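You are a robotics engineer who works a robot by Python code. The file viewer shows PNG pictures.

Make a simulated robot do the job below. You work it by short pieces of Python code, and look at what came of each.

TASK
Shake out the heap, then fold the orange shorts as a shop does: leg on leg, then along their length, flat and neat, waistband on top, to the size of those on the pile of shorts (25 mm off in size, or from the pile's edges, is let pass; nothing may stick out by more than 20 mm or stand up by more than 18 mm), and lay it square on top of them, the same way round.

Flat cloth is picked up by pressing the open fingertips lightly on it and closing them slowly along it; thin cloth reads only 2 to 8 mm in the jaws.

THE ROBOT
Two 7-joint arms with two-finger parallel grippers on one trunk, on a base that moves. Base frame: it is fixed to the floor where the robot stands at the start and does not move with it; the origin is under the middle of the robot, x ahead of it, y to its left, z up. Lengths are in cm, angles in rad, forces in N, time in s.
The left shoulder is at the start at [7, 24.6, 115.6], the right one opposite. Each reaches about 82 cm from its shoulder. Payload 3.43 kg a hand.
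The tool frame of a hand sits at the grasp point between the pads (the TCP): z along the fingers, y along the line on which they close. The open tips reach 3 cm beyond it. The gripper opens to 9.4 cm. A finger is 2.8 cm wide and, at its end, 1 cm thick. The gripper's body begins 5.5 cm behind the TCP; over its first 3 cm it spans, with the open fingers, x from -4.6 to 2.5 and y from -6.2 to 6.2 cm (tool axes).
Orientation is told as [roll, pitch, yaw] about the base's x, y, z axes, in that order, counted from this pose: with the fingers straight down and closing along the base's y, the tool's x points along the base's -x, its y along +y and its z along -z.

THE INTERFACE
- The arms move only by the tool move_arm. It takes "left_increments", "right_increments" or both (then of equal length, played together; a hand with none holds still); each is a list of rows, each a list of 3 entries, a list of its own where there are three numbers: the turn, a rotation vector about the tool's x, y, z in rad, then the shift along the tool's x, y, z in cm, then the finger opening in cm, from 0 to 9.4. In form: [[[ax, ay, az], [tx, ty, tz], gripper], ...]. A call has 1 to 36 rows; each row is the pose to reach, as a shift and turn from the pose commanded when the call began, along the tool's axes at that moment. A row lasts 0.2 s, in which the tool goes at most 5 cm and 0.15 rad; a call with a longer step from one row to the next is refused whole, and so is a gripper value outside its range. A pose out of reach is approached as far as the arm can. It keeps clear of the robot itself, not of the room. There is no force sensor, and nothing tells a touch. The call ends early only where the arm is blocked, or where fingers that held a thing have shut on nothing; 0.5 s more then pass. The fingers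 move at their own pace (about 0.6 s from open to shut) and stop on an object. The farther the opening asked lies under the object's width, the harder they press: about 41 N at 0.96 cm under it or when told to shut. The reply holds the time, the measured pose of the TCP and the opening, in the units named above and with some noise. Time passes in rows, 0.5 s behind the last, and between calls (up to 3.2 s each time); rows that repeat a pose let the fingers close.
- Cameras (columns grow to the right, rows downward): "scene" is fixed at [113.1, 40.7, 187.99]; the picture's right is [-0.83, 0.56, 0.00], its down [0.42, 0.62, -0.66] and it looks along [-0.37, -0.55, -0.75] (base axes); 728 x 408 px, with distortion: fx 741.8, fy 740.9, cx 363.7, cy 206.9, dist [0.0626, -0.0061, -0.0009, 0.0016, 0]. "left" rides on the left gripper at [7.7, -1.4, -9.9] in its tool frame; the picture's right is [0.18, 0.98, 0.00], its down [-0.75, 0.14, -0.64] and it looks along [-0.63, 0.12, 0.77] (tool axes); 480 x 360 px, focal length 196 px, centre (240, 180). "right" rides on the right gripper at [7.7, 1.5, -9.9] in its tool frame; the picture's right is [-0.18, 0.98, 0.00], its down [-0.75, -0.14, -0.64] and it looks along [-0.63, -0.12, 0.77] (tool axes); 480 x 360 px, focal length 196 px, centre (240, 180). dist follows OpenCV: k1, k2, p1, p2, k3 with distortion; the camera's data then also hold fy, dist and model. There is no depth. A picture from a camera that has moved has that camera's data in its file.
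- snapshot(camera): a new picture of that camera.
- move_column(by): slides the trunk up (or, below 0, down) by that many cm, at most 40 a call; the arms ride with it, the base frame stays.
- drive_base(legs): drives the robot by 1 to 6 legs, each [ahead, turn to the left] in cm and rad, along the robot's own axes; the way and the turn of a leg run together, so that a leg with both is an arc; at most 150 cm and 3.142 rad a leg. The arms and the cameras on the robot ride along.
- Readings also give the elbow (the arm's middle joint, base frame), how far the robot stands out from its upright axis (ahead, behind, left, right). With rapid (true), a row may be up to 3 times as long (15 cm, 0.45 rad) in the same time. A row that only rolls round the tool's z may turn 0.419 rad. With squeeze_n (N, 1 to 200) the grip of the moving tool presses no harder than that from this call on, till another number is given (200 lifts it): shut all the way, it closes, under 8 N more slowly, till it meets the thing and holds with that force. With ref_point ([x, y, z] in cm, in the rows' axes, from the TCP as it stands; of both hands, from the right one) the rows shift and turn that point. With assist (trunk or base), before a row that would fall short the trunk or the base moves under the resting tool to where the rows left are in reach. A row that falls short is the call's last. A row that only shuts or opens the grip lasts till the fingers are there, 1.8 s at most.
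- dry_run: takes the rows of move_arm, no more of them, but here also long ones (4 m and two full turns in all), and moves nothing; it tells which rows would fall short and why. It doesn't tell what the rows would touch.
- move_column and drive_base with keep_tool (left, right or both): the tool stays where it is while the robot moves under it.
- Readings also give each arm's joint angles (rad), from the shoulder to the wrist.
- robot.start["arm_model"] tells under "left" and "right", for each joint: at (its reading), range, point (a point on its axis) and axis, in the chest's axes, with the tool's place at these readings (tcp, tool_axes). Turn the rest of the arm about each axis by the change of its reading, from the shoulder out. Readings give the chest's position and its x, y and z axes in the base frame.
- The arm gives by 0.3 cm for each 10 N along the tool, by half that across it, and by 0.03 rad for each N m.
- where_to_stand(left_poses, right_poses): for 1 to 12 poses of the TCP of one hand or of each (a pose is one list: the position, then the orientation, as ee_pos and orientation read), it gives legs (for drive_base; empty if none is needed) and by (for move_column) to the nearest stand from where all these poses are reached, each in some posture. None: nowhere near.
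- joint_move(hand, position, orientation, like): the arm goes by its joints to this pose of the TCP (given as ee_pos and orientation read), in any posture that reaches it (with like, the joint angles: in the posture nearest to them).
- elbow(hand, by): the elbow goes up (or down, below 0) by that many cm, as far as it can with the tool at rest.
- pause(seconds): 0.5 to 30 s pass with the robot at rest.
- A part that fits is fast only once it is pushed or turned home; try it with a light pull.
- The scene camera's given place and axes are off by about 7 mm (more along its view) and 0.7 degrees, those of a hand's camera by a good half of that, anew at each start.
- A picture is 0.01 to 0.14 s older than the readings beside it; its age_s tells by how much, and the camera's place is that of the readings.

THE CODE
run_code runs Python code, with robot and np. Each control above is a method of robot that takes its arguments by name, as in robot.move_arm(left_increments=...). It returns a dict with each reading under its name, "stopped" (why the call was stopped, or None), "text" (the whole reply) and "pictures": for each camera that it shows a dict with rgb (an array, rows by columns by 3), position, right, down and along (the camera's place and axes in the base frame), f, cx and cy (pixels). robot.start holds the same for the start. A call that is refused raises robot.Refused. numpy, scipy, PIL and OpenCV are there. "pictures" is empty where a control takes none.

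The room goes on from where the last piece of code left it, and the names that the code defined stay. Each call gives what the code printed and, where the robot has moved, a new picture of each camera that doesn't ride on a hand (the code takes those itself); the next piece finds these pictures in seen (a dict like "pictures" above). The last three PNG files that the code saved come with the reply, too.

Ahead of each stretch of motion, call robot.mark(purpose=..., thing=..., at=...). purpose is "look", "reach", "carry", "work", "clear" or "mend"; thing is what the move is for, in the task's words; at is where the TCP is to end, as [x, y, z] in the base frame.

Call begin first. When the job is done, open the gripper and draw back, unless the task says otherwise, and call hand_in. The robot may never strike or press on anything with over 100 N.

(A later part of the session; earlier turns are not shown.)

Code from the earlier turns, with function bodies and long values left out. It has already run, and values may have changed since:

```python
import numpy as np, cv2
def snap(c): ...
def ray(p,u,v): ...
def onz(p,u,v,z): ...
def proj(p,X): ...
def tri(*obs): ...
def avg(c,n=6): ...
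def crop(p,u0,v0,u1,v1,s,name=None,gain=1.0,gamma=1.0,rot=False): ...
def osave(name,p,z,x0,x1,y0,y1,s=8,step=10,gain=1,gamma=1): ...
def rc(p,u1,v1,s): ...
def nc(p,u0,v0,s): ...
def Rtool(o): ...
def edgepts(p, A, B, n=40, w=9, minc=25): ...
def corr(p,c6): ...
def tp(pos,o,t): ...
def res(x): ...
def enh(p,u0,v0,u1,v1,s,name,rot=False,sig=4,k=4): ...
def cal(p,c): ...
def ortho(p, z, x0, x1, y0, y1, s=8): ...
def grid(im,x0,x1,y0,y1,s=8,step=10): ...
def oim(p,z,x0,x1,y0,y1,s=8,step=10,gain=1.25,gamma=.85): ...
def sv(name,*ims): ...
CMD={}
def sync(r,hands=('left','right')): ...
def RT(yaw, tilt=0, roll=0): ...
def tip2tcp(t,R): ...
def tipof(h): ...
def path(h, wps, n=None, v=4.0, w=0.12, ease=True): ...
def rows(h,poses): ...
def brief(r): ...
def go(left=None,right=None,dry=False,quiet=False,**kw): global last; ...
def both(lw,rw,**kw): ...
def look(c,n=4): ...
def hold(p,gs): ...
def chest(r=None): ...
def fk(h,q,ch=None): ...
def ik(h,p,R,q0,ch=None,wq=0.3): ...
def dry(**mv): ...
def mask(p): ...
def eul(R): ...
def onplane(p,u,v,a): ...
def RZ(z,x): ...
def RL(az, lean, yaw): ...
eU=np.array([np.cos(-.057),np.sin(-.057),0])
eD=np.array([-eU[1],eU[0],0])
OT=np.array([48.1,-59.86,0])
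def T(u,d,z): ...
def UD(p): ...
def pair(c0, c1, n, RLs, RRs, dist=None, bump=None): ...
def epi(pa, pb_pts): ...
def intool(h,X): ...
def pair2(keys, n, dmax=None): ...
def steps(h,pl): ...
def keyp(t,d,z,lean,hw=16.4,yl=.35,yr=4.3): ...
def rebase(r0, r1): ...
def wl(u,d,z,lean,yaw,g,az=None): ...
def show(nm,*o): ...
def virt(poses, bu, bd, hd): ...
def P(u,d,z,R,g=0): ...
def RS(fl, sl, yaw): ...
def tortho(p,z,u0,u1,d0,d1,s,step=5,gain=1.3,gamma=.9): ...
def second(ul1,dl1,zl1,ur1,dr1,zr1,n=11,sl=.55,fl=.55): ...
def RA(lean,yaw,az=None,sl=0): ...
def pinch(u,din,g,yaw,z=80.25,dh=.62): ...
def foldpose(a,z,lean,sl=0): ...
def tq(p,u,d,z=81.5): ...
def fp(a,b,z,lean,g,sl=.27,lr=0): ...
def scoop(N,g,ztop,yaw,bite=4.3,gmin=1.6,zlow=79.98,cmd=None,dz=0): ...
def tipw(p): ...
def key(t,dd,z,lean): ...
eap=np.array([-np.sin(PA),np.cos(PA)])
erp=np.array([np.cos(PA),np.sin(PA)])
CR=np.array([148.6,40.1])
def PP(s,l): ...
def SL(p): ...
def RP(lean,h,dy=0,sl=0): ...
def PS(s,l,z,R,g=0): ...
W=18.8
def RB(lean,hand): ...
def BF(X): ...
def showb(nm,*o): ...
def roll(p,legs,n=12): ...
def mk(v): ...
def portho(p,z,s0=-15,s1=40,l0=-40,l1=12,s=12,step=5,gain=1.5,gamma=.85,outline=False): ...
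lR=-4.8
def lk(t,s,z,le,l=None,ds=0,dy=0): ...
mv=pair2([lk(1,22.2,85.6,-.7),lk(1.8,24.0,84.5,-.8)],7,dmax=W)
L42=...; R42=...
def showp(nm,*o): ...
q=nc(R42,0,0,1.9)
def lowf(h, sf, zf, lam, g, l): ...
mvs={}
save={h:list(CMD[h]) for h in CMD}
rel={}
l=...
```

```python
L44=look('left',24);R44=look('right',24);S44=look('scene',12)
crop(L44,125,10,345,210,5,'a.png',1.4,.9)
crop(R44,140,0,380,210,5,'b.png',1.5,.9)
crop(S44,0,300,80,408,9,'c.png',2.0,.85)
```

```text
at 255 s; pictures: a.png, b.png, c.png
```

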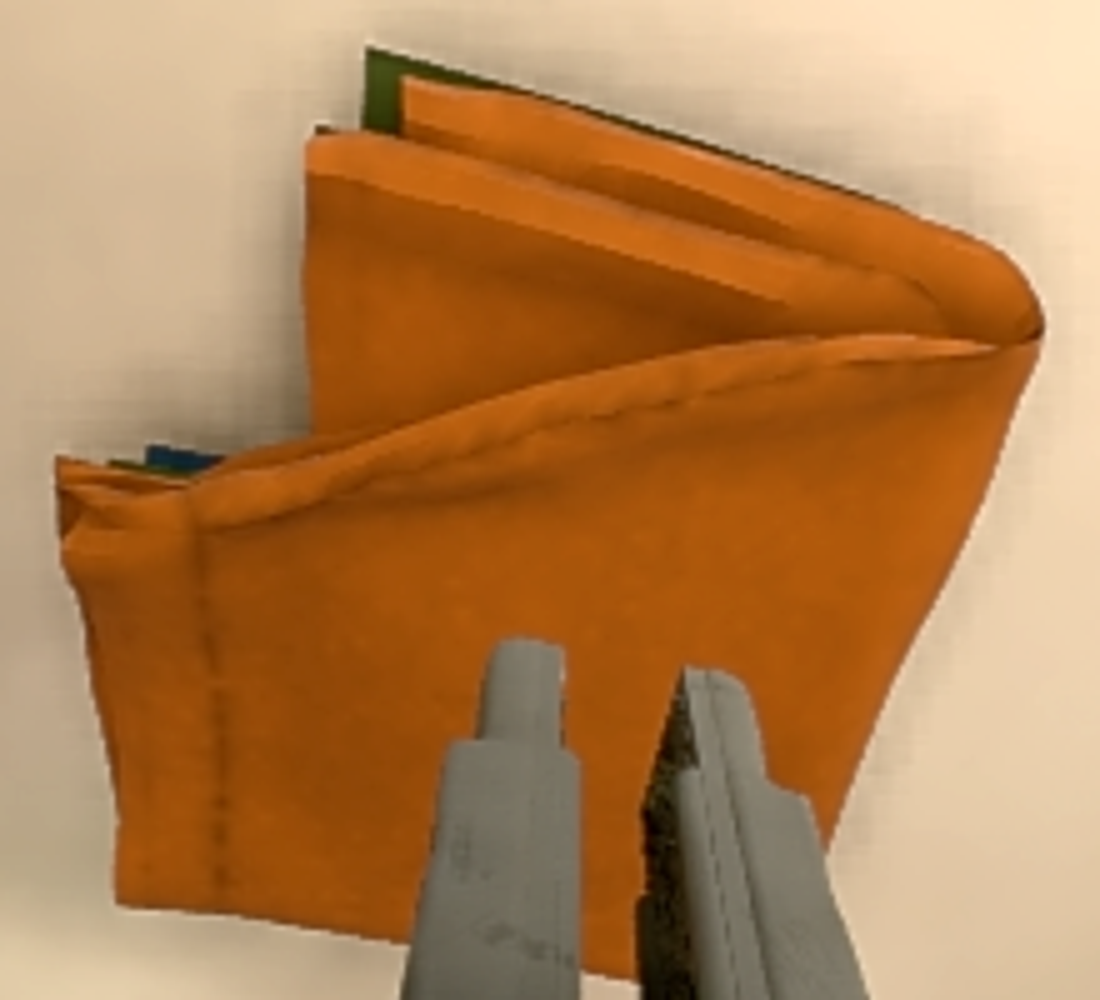

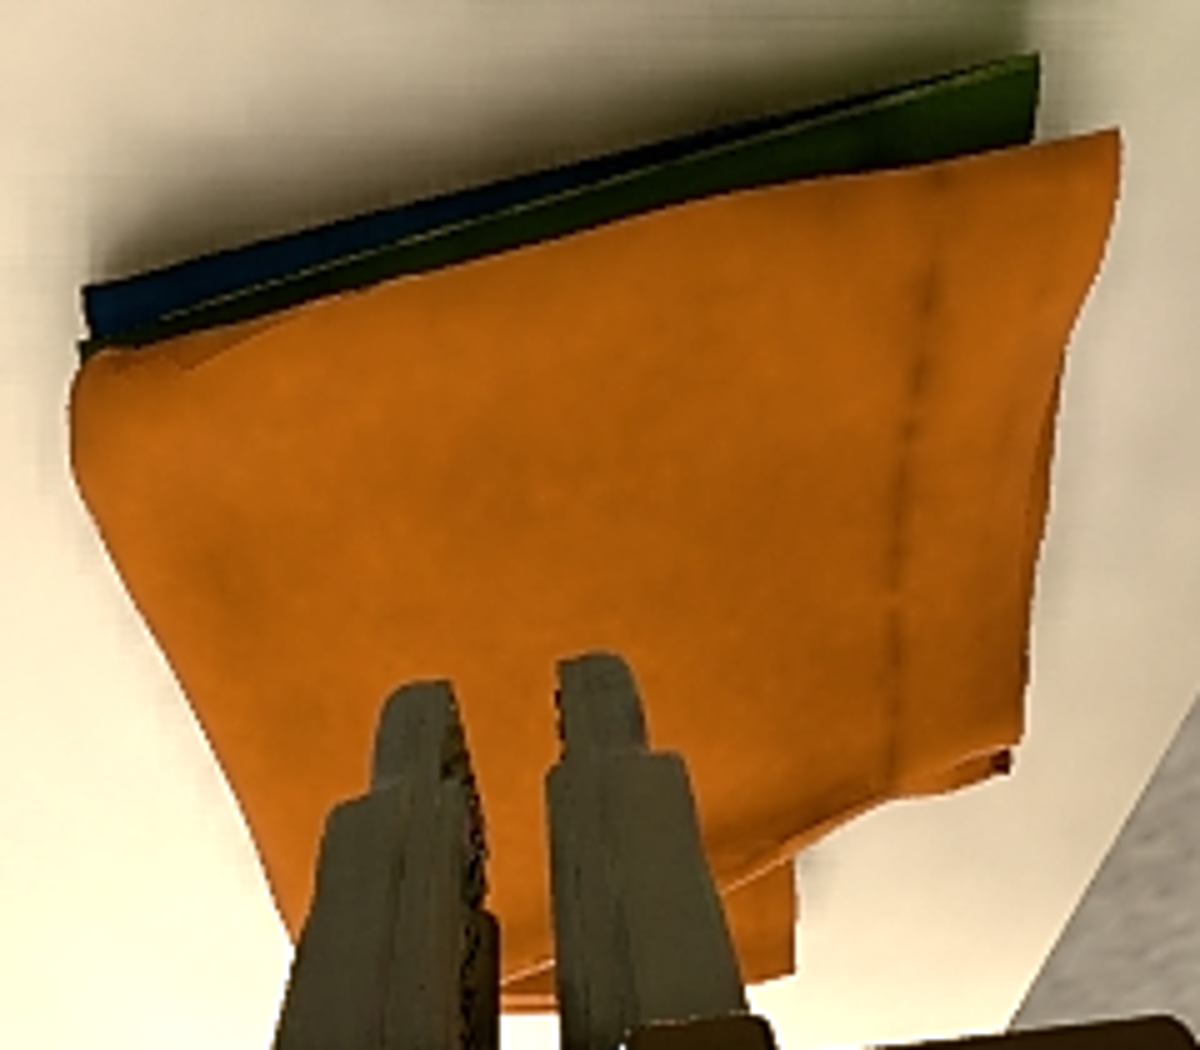

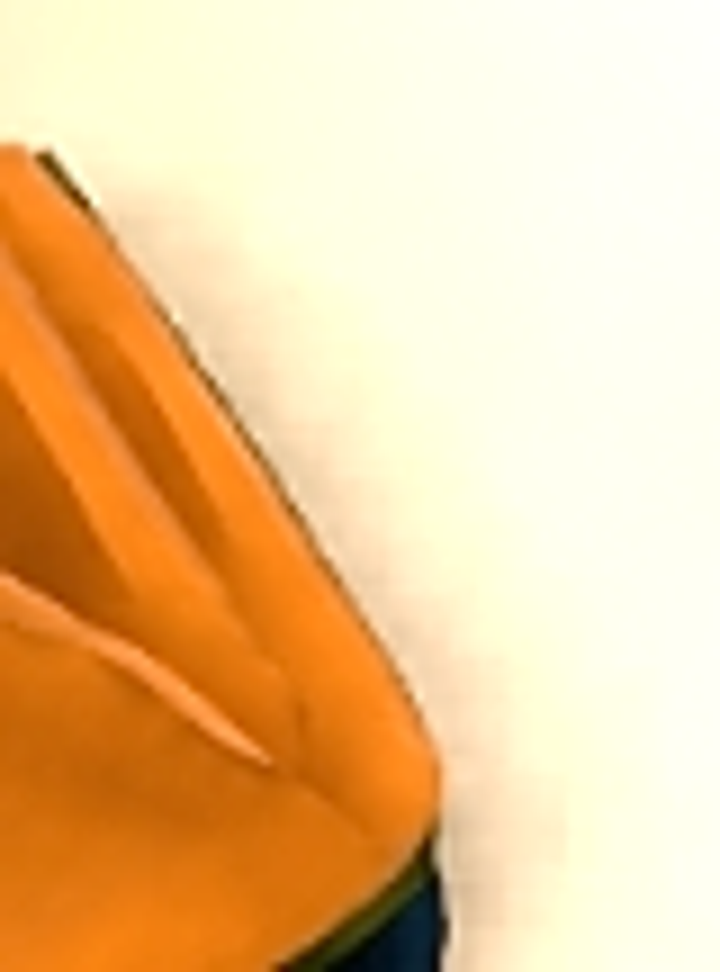

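```python
l=nc(L44,125,10,5);q=nc(R44,140,0,5);s=nc(S44,0,300,9)
showp('waist R corner',l(117,905),q(1118,130))
showp('waist L low',l(57,458),q(1010,773))
showp('waist L top',l(65,540),q(1020,742))
showp('band seam at side',l(190,490),q(885,798))
showp('seam gap1',l(214,668),q(895,600))
showp('seam gap2',l(222,812),q(910,422))
showp('inner hem',l(308,150),q(793,972))
showp('ridge end',l(1000,347),s(272,763))
showp('outer hem',l(403,76),s(15,145))
showp('green corner',l(368,47),s(45,150))
# plane sweep
from scipy.ndimage import gaussian_filter as gf
def plane(p,z,s0,s1,l0,l1,sc):
    ls=l0+(np.arange(int((l1-l0)*sc))+.5)/sc;ss=s1-(np.arange(int((s1-s0)*sc))+.5)/sc
    Lg,Sg=np.meshgrid(ls,ss);ud=CR+(Sg.ravel()[:,None]-26.7)*eap+Lg.ravel()[:,None]*erp
    Pp=OT+(ud[:,:1]-48.1)*eU+ud[:,1:]*eD+[0,0,z]
    uv=(proj(p,Pp).astype(np.float32)-.5).reshape(Lg.shape+(2,))
    return cv2.remap(np.ascontiguousarray(p['rgb'].astype(np.float32)),uv[...,0],uv[...,1],cv2.INTER_CUBIC)
def tex(im,sc):
    m=(im[...,0]>1.5*im[...,1])&(im[...,0]>60);m=cv2.erode(m.astype(np.uint8),np.ones((5,5)))>0
    g=np.log(np.clip(im[...,0]+im[...,1],1,None));w=m.astype(float)
    a=gf(g*w,.2*sc)/np.maximum(gf(w,.2*sc),1e-3)-gf(g*w,.8*sc)/np.maximum(gf(w,.8*sc),1e-3)
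    return np.clip(a,-.02,.02)*w,w
def sweep(A,B,zs,box=(-3,30,-32,3),sc=6,win=1.3):
    out=[]
    for z in zs:
        a,wa=tex(plane(A,z,*box,sc),sc);b,wb=tex(plane(B,z,*box,sc),sc);w=wa*wb
        G=lambda x:gf(x*w,win*sc)
        out.append(G(a*b)/np.sqrt(G(a*a)*G(b*b)+1e-14)*(gf(w,win*sc)>.35))
    return np.array(out)
zs=np.arange(82.5,88.5,.1);C=sweep(L44,R44,zs)
Z=zs[C.argmax(0)];Q=C.max(0)
print('      '+' '.join(f'{l_:5d}' for l_ in range(-28,1,2)))
for s_ in range(26,-1,-2):
    i=int((30-s_)*6);print(f'{s_:4d}  '+' '.join((f'{Z[i,int((l_+32)*6)]:5.1f}' if Q[i,int((l_+32)*6)]>.4 else '    .') for l_ in range(-28,1,2)))
a,_=tex(plane(L44,85,-3,30,-32,3,18),18);b,_=tex(plane(R44,85,-3,30,-32,3,18),18)
f8=lambda x:np.repeat(np.clip(128+x*6000,0,255).astype(np.uint8)[...,None],3,2)
sv('a.png',grid(f8(a),-32,3,-3,30,18,5),grid(f8(b),-32,3,-3,30,18,5))
```

```text
waist R corner s,l,z [-0.3 -0.4 85. ] [0.02, 0.02]
waist L low s,l,z [ -0.4 -18.9  84.9] [0.2, 0.2]
waist L top s,l,z [  0.  -16.8  86. ] [0.2, 0.2]
band seam at side s,l,z [  3.9 -18.9  85.4] [0.01, 0.01]
seam gap1 s,l,z [  3.8 -12.   84. ] [0.11, 0.11]
seam gap2 s,l,z [ 4.1 -6.2 85. ] [0.11, 0.11]
inner hem s,l,z [  7.  -27.9  84.7] [0.1, 0.1]
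ridge end s,l,z [ 25.6 -27.1  86.4] [0.04, 0.04]
outer hem s,l,z [  9.3 -29.8  84. ] [0.04, 0.04]
green corner s,l,z [  8.1 -30.2  82. ] [0.0, 0.0]
        -28   -26   -24   -22   -20   -18   -16   -14   -12   -10    -8    -6    -4    -2     0
  26      .     .     .     .     .  85.6  85.6  85.7  84.7     .     .     .     .     .     .
  24      .     .     .     .     .     .  85.6  85.6     .     .     .     .     .     .     .
  22      .     .     .     .     .     .     .     .     .     .     .     .     .     .     .
  20      .     .     .     .     .     .     .     .     .  84.8  84.9  84.8  85.1  85.4     .
  18   83.2  85.3  85.4  85.4  84.9  84.8  84.8  84.9  84.9  84.9     .     .     .     .     .
  16      .     .     .     .     .  82.5     .     .     .     .     .     .     .     .     .
  14      .     .     .     .     .     .     .     .     .     .     .     .     .     .     .
  12      .     .     .     .     .     .     .  85.1  85.0  84.9  84.9  85.1  85.0  84.9     .
  10      .     .     .  86.2  85.1  85.3  84.9  84.9  84.9  84.9  84.9  85.0  85.0  84.9     .
   8      .  84.5  84.4  86.2  86.2  85.7  85.0  84.8  84.7  84.7  84.7  84.8  84.9  84.9     .
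   6      .     .     .     .  83.6  86.0  85.9  84.6  84.4  84.3  87.7  86.1  84.9  84.9     .
   4      .     .     .     .     .  86.1  86.0  84.6  84.5  88.0  87.5  86.1  85.1  85.1     .
   2      .     .     .     .     .  86.0  86.1  86.3  84.6  84.5  84.5  85.7  85.5  85.0     .
   0      .     .     .     .     .     .     .  85.0  84.6  84.5  84.3  84.5  84.9  84.6     .
at 255 s; pictures: a.png
```

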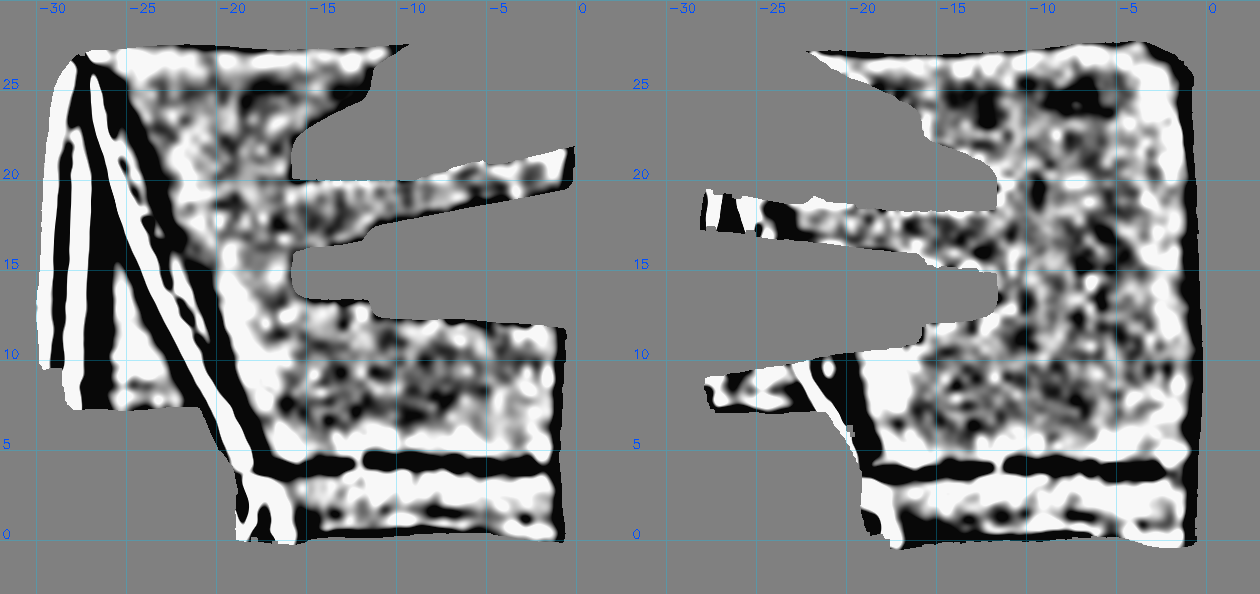

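```python
mv=both([(T(*PP(21,-25.5),98),RP(.08,'left'),.5),(T(*PP(24.2,-26.3),92.5),RP(.1,'left'),0)],[(T(*PP(21,-3.4),98),RP(.08,'right'),.5),(T(*PP(24.5,-2.6),92.5),RP(.1,'right'),0)],v=3.5)
print(len(mv['left']),steps('left',mv['left']),steps('right',mv['right']))
robot.mark(purpose='reach',thing='ends of the fold of the orange shorts',at=[float(v) for v in mv['right'][-1][0]])
r=go(**mv)
L45=look('left',24);R45=look('right',24)
print(SL(L45['position']).round(1),SL(R45['position']).round(1))
sv('a.png',np.array(crop(L45,0,0,340,240,2.8,None,1.4,.85)),np.array(crop(R45,140,0,480,240,2.8,None,1.5,.85)))
def table(C,zs,box,sc,ls,ss,thr=.4):
    Z=zs[C.argmax(0)];Q=C.max(0)
    print('      '+' '.join(f'{l_:5.1f}' for l_ in ls))
    for s_ in ss:
        i=int((box[1]-s_)*sc);print(f'{s_:4.1f}  '+' '.join((f'{Z[i,int((l_-box[2])*sc)]:5.1f}' if Q[i,int((l_-box[2])*sc)]>thr else '    .') for l_ in ls))
box=(-3,30,-32,3)
table(sweep(R44,R45,zs,win=.9),zs,box,6,np.arange(-10,0,1.),np.arange(27,-1,-1.5))
table(sweep(L44,L45,zs,win=.9),zs,box,6,np.arange(-29,-15,1.),np.arange(27,-1,-1.5))
```

```text
6 (np.float64(3.02), 0.032) (np.float64(3.0), 0.033)
t=256.6 stopped=None
 left: tip [125.51 -32.53  92.5 ] err [0.19 0.28 0.  ] rot 0.006 grip 0.0 q [2.185, 0.621, 1.155, 1.791, -0.672, -1.674, -0.016] elbow [102.5, -58.5, 117.3]
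 right: tip [148.62 -27.97  92.27] err [ 0.06  0.22 -0.23] rot 0.003 grip 0.0 q [2.164, 0.616, 1.169, 1.78, -0.688, -1.677, -0.016] elbow [179.5, -44.0, 116.9]
 left joints allow a turn about the tool's z of: [3.665, -4.189]
 right joints allow a turn about the tool's z of: [4.189, -3.665] 
 base [146.27, -79.31, 1.754] chest z 103.73
[ 21.4 -34.1 105.4] [ 22.1   5.3 105.1]
      -10.0  -9.0  -8.0  -7.0  -6.0  -5.0  -4.0  -3.0  -2.0  -1.0
27.0      .     .     .     .     .  84.3  85.3  85.8     .     .
25.5      .     .     .     .  83.2  84.8  85.2  85.8  85.8  86.4
24.0      .     .  84.6  84.9  84.9  85.1  85.3  85.4  85.9  85.9
22.5   85.1  84.9  84.7  84.9  84.9  84.9  85.1  85.4  85.4  85.4
21.0   84.9  84.8  84.7  84.6  84.6  84.6  84.8  85.1  85.3  84.6
19.5   84.9  84.8  84.7  84.7  84.8  84.7  84.8  84.9  84.9  84.2
18.0   84.8  84.8  84.8  84.8  84.9  84.9  84.9  84.8  84.8  84.7
16.5   84.6  84.6  84.7  84.8  84.9  84.9  84.9  84.9  84.7  84.6
15.0      .  84.6  84.8  84.9  84.9  84.9  84.8  84.7  84.7  84.7
13.5   84.7  84.8  84.9  84.9  84.9  84.9  84.7  84.8  84.8  84.8
12.0   85.1  85.2  85.1  84.9  84.8  84.8  84.8  84.8  84.5  84.4
10.5   84.9  84.9  84.9  84.9  84.7  84.7  84.7  84.7  84.8  84.5
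 9.0   84.6  84.6  84.6  84.6  84.6  84.7  84.7  84.6  84.5  84.5
 7.5   84.4  84.3  84.2  84.2  84.4  84.8  84.8  84.9  84.9  84.9
 6.0   84.2  84.2  84.2  84.3  84.5  84.5  84.5  84.5  84.9  84.9
 4.5   84.4  84.3  84.4  84.4  84.5  84.5  84.5     .     .     .
 3.0   84.4  84.4  84.4  84.4  84.5  83.8  83.0     .     .     .
 1.5   84.4  84.4  83.8     .     .     .     .     .     .     .
 0.0   82.6     .     .     .     .     .     .     .     .     .
      -29.0 -28.0 -27.0 -26.0 -25.0 -24.0 -23.0 -22.0 -21.0 -20.0 -19.0 -18.0 -17.0 -16.0
27.0      .  83.9  85.5  85.5  85.5  85.1  83.8     .     .     .     .     .     .     .
25.5   83.8  84.7  85.4  85.5  85.1  84.8  85.0  83.6     .     .     .     .     .     .
24.0   83.9  83.9  85.4  85.5  85.2  84.8  84.8  84.7  84.7  84.6  85.2  85.2  85.0  84.8
22.5   83.9  84.0  85.4  85.7  85.7  85.4  84.7  84.6  84.1  84.4  84.7  84.9  84.9  84.8
21.0   84.4  84.4  84.7  85.4  85.8  85.8  85.1  84.6  84.1  84.6  84.9  84.9  84.8  84.8
19.5   84.4  84.6  84.7  85.4  85.8  85.8  85.5  85.1  84.9  84.8  84.8  84.7  84.8  84.8
18.0   84.5  84.6  85.2  85.3  85.9  86.0  85.7  85.3  85.0  84.9  84.8  84.9  84.9  84.8
16.5   84.8  85.0  85.0  85.3  86.0  86.0  86.0  85.8  85.3  85.0  84.8  84.8  84.9  84.8
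15.0   84.7  85.0  85.1  85.0  85.4  86.1  86.1  86.0  85.6  85.2  84.9  84.8  85.0  85.0
13.5   84.9  85.0  85.1  85.0  85.0  86.1  86.1  85.8  85.7  85.4  85.2  84.8  84.8  84.8
12.0   84.8  85.0  85.2  85.1  84.9  86.4  86.1  85.9  85.8  85.6  85.3  84.9  84.7  84.7
10.5   84.9  85.2  85.2  84.9  84.6  84.3  85.9  86.0  85.9  85.6  85.4  85.1  84.8  84.8
 9.0      .  85.2  85.2  84.7  84.5  84.2  84.3  86.0  86.0  85.7  85.5  85.2  85.0  84.9
 7.5      .     .  84.8  84.6  84.5  84.3  84.2  84.2  85.7  85.7  85.7  85.4  85.1  85.0
 6.0      .     .     .     .     .     .     .     .  87.9  86.4  86.2  86.1  85.6  85.3
 4.5      .     .     .     .     .     .     .     .     .  86.7  86.2  86.1  85.7  85.4
 3.0      .     .     .     .     .     .     .     .     .     .  86.0  86.0  86.0  85.7
 1.5      .     .     .     .     .     .     .     .     .     .     .  86.0  86.0  86.0
 0.0      .     .     .     .     .     .     .     .     .     .     .     .     .  85.1
at 257 s; pictures: scene, a.png
```

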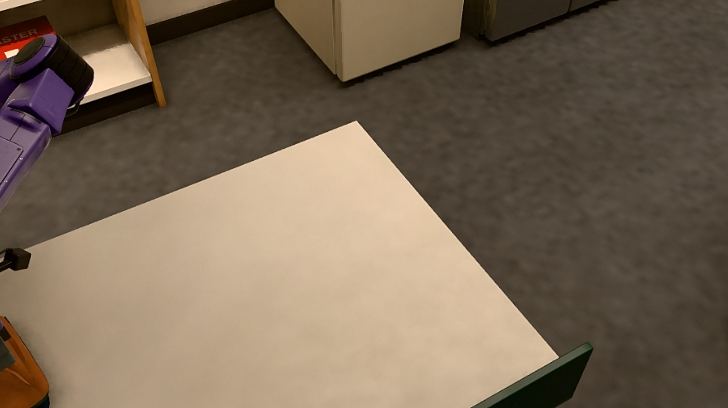

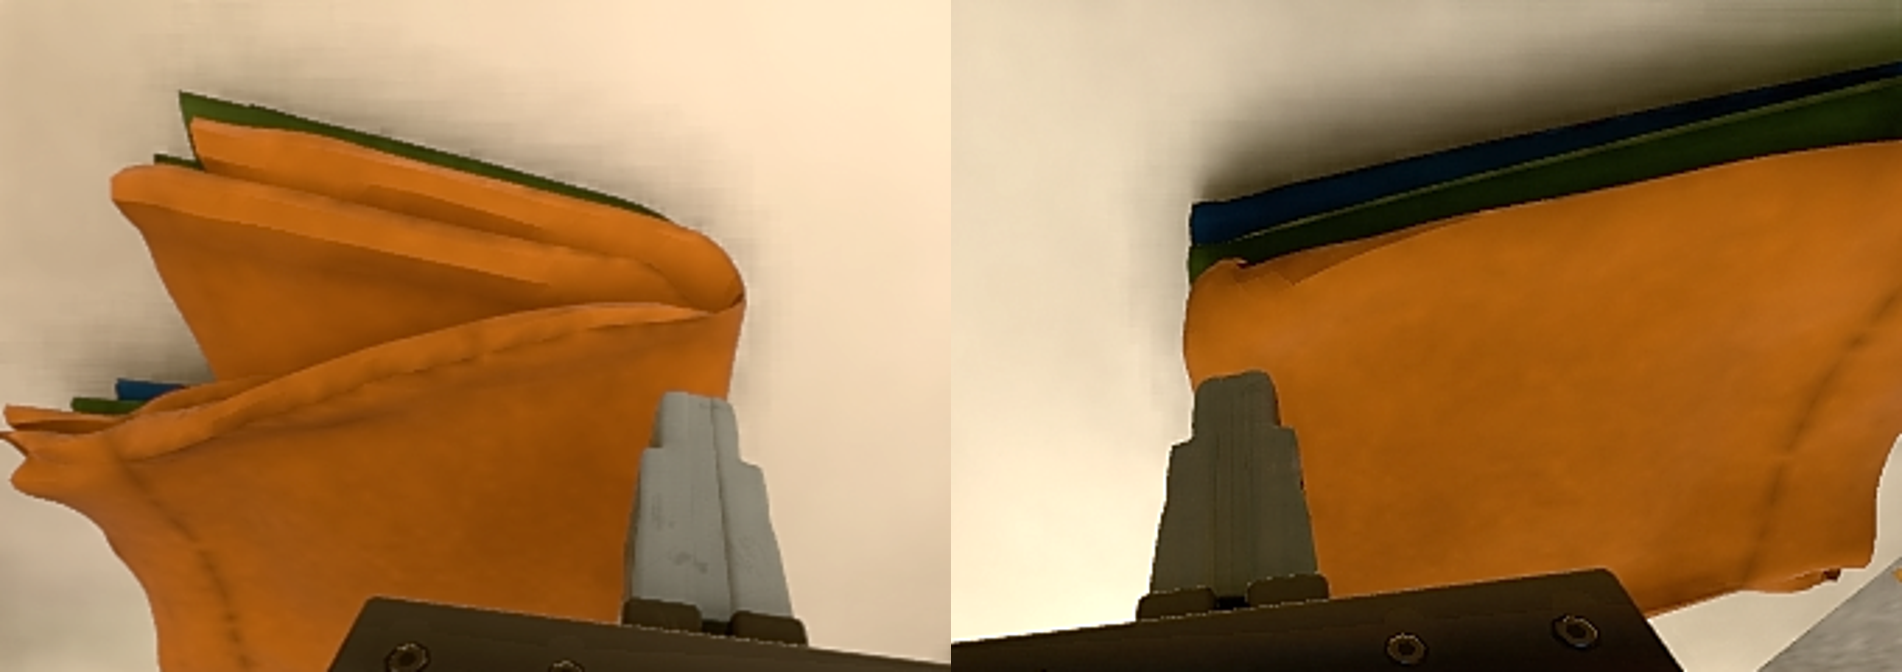

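```python
hov={h:list(CMD[h]) for h in CMD}
def pat(h,s,l,zp,R,ztop=87.2):
    a=path(h,[(T(*PP(s,l),ztop),R,0)],v=2.8,ease=False)
    return a+[PS(s,l,z,R) for z in (zp+1.7,zp+.8,zp+.25,zp,zp,zp,zp)]
mv=dict(left=pat('left',24.2,-26.3,84.1,RP(.05,'left')),right=pat('right',24.8,-2.4,84.3,RP(.05,'right')))
print(len(mv['left']),len(mv['right']),steps('left',mv['left']),steps('right',mv['right']))
robot.mark(purpose='work',thing='press the fold of the orange shorts flat',at=[float(v) for v in mv['right'][-1][0]])
r=go(**mv)
Lp_=look('left',3);Rp_=look('right',3)
mv=both([(T(*PP(24.2,-26.3),86.5),None,0),(hov['left'][0]+3*hov['left'][1][:,2],hov['left'][1],0)],[(T(*PP(24.8,-2.4),86.7),None,0),(hov['right'][0]+3*hov['right'][1][:,2],hov['right'][1],0)],v=2.8)
r=go(**mv)
L46=look('left',16);R46=look('right',16)
sv('a.png',np.array(crop(Lp_,0,0,340,240,2.8,None,1.4,.85)),np.array(crop(Rp_,140,0,480,240,2.8,None,1.5,.85)))
sv('b.png',np.array(crop(L45,170,50,290,170,7,None,1.4,.85)),np.array(crop(L46,170,50,290,170,7,None,1.4,.85)))
sv('c.png',np.array(crop(R45,200,50,320,170,7,None,1.5,.85)),np.array(crop(R46,200,50,320,170,7,None,1.5,.85)))
```

```text
9 9 (np.float64(2.65), 0.025) (np.float64(2.66), 0.025)
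t=258.5 stopped=None
 left: tip [125.53 -32.54  84.14] err [0.21 0.23 0.04] rot 0.006 grip 0.0 q [2.03, 0.613, 1.108, 1.808, -0.843, -1.531, -0.042] elbow [102.3, -56.6, 113.6]
 right: tip [148.81 -27.72  84.3 ] err [0.11 0.13 0.  ] rot 0.003 grip 0.0 q [2.026, 0.6, 1.108, 1.78, -0.829, -1.538, -0.063] elbow [178.9, -42.3, 113.6]
 left joints allow a turn about the tool's z of: [3.665, -4.189]
 right joints allow a turn about the tool's z of: [4.189, -3.665] 
 base [146.27, -79.31, 1.754] chest z 103.64
t=260.0 stopped=None
 left: tip [125.49 -32.54  92.48] err [ 0.17  0.25 -0.03] rot 0.003 grip 0.0 q [2.185, 0.627, 1.157, 1.799, -0.684, -1.667, -0.014] elbow [102.3, -58.6, 117.2]
 right: tip [148.7  -28.03  92.35] err [ 0.14  0.16 -0.15] rot 0.005 grip 0.0 q [2.176, 0.616, 1.159, 1.784, -0.682, -1.669, -0.023] elbow [179.5, -44.2, 117.1]
 left joints allow a turn about the tool's z of: [3.665, -4.189]
 right joints allow a turn about the tool's z of: [4.189, -3.665] 
 base [146.27, -79.31, 1.754] chest z 103.75
at 260 s; pictures: scene, a.png, b.png, c.png
```

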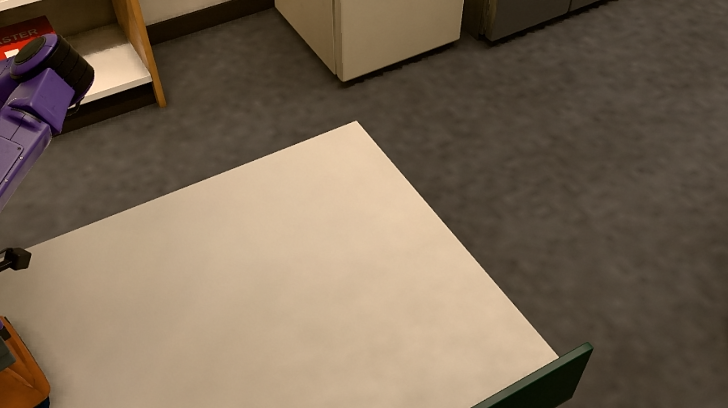

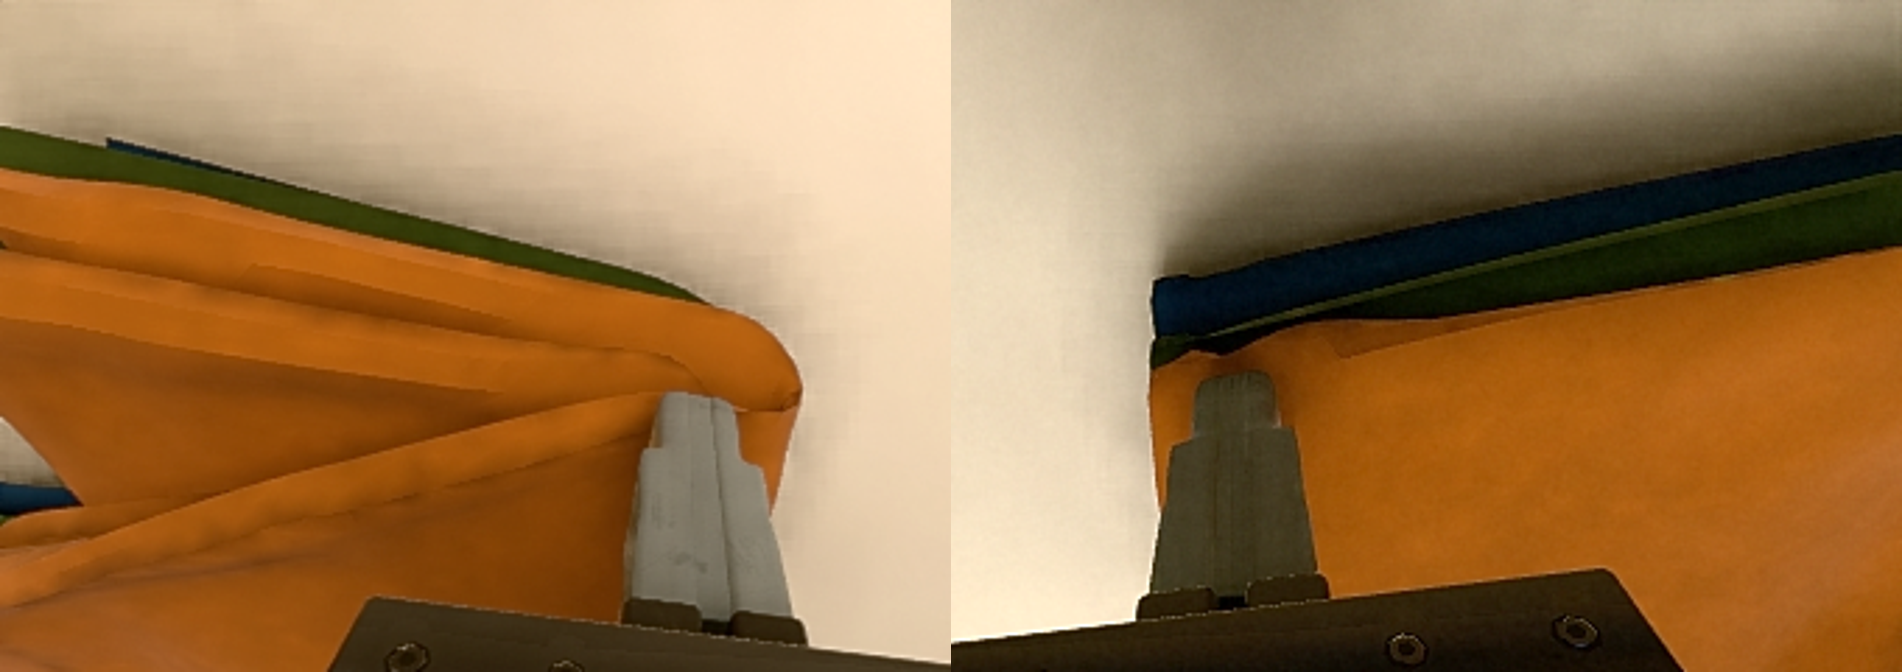

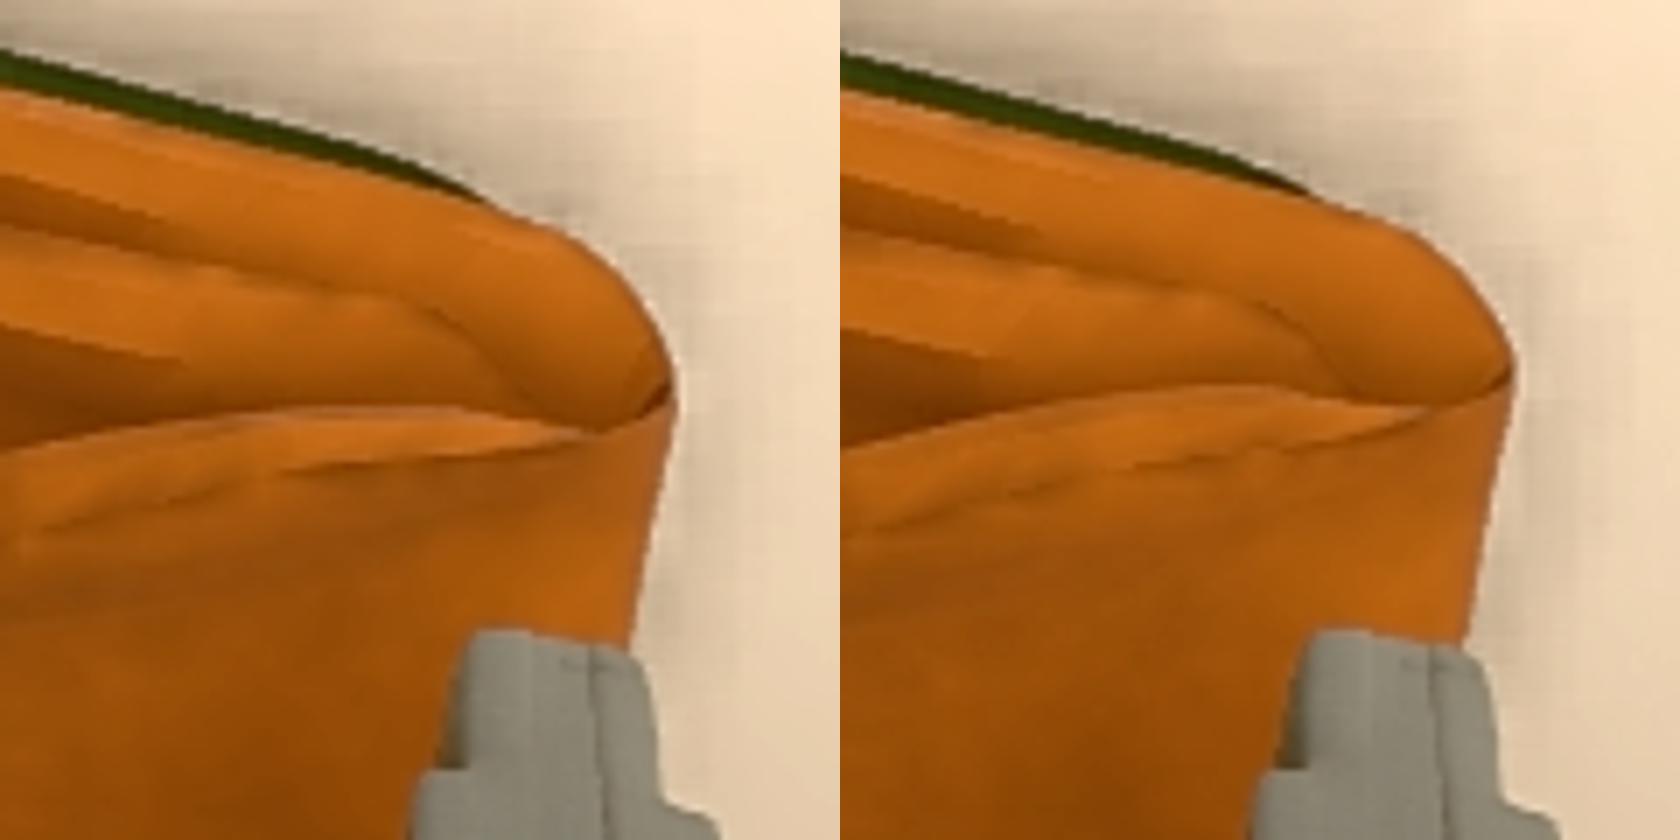

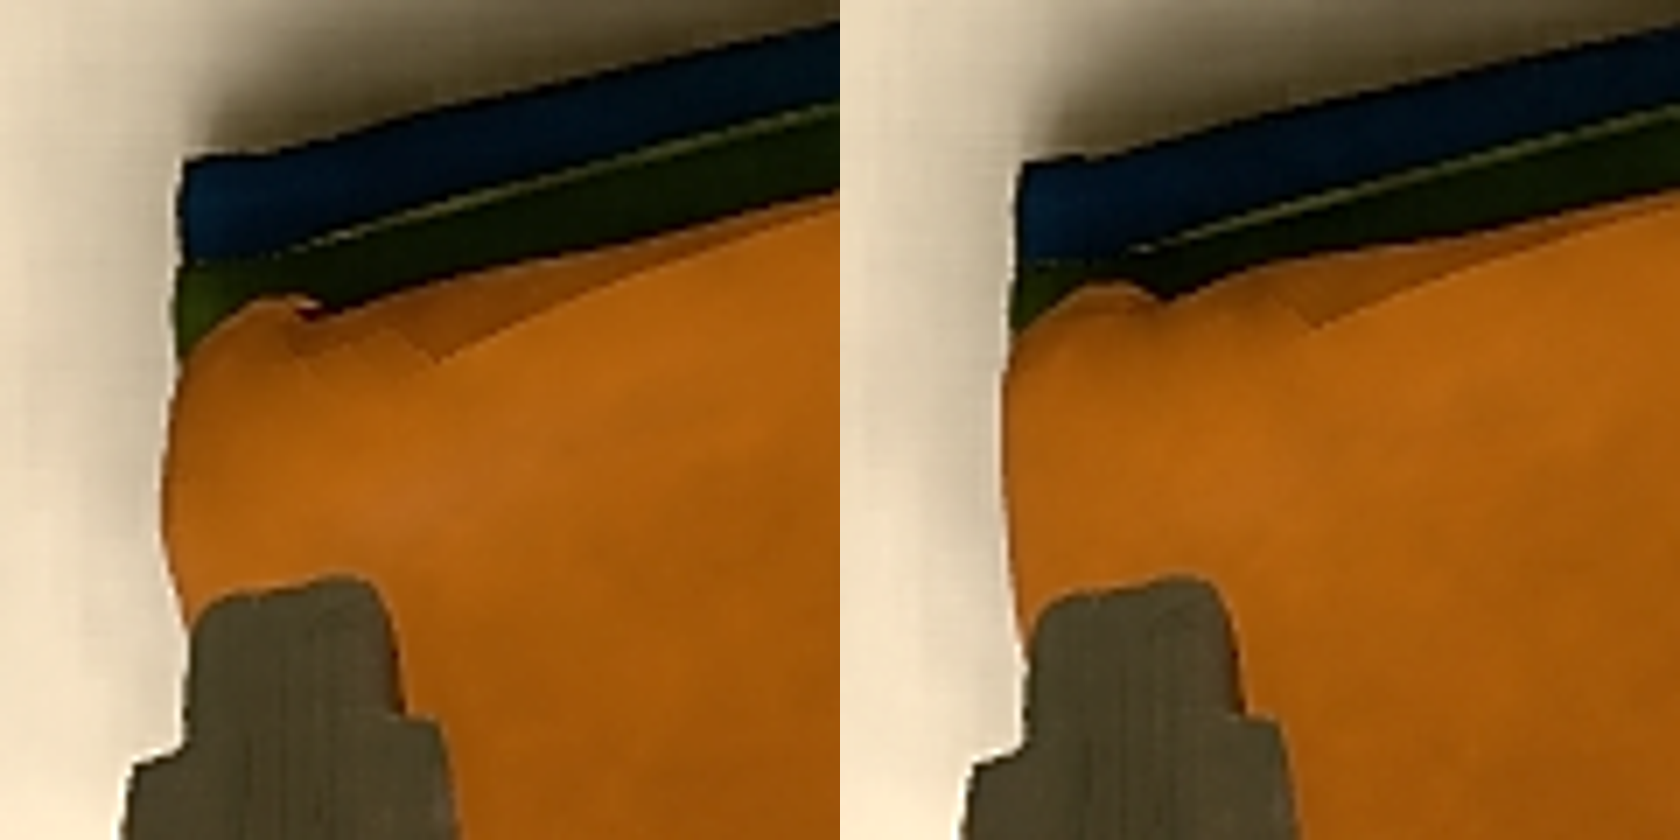

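```python
Ry=RP(0,'left',dy=.38);G=3.0
def down(s,l,zp,R,g): return [PS(s,l,z,R,g) for z in (zp+1.6,zp+.6,zp+.1,zp,zp,zp)]
def hop(a,b,za,R,g):
    a=np.array(a);b=np.array(b)
    return [PS(*(a+(b-a)*t),z,R,g) for t,z in ((0,za+1.3),(.1,86.9),(.5,87.6),(.92,87.2))]
p1,p2,p3=(17,-23.9),(9.5,-21.1),(2.8,-17.8)
Lm=path('left',[(T(*PP(*p1),87.4),Ry,G)],n=4,ease=False)+down(*p1,84.1,Ry,G)+hop(p1,p2,84.1,Ry,G)+down(*p2,84.05,Ry,G)+hop(p2,p3,84.05,Ry,G)+down(*p3,83.65,Ry,G)
Rr=RP(-.2,'right')
ap=path('right',[(T(*PP(9,-2.4),91),RP(-.1,'right'),0),(T(*PP(1.8,-2.4),87.3),Rr,0)],n=12)
Rm=[tuple(CMD['right'])]*(len(Lm)-6-len(ap))+ap+down(1.8,-2.4,83.9,Rr,0)
mv=dict(left=Lm,right=Rm);print(len(Lm),len(Rm),steps('left',Lm),steps('right',Rm))
if dry(**mv):
    robot.mark(purpose='work',thing='press the side seam and waistband of the orange shorts flat',at=[float(v) for v in Lm[-1][0]])
    r=go(**mv)
    mv=both([(T(*PP(*p3),86.8),None,G),(T(*PP(4.5,-21),94),RP(-.1,'left',dy=.15),1.2)],[(T(*PP(2.2,-2.4),86.8),None,0),(T(*PP(4.5,-3),94),RP(-.2,'right'),0)],v=2.8)
    robot.mark(purpose='clear',thing='folded orange shorts on the pile',at=[float(v) for v in mv['right'][-1][0]])
    r=go(**mv)
    L47=look('left',24);R47=look('right',24)
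    sv('a.png',np.array(crop(L47,140,0,480,260,2.8,None,1.4,.85)),np.array(crop(R47,0,0,340,260,2.8,None,1.5,.85)))
    sv('b.png',portho(L47,84.8,-8,35,-38,8,18,gain=1.6,outline=True),portho(R47,84.8,-8,35,-38,8,18,gain=1.6,outline=True))
```

```text
30 30 (np.float64(3.39), 0.098) (np.float64(2.25), 0.029)
every row is in reach
t=266.0 stopped=None
 left: tip [137.79 -51.98  83.87] err [0.21 0.31 0.22] rot 0.003 grip 3.02 q [2.29, 0.396, 1.127, 2.337, -0.782, -1.244, 0.827] elbow [108.2, -57.0, 121.1]
 right: tip [152.94 -50.3   83.99] err [0.06 0.18 0.09] rot 0.003 grip 0.0 q [2.199, 0.792, 1.07, 2.424, -0.649, -1.501, 0.274] elbow [184.2, -46.0, 115.7]
 left joints allow a turn about the tool's z of: [4.887, -3.142]
 right joints allow a turn about the tool's z of: [3.84, -4.189] 
 base [146.27, -79.31, 1.754] chest z 103.76
t=267.9 stopped=None
 left: tip [134.29 -50.96  94.05] err [0.17 0.23 0.05] rot 0.007 grip 1.12 q [2.37, 0.635, 1.265, 2.236, -0.358, -1.628, 0.483] elbow [102.8, -61.7, 121.0]
 right: tip [151.9  -47.69  93.88] err [ 0.1   0.24 -0.12] rot 0.003 grip 0.0 q [2.381, 0.771, 1.183, 2.246, -0.258, -1.758, 0.255] elbow [184.1, -48.4, 119.3]
 left joints allow a turn about the tool's z of: [4.538, -3.142]
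 right joints allow a turn about the tool's z of: [3.316, -4.363] 
 base [146.27, -79.31, 1.754] chest z 103.69
at 268 s; pictures: scene, a.png, b.png
```

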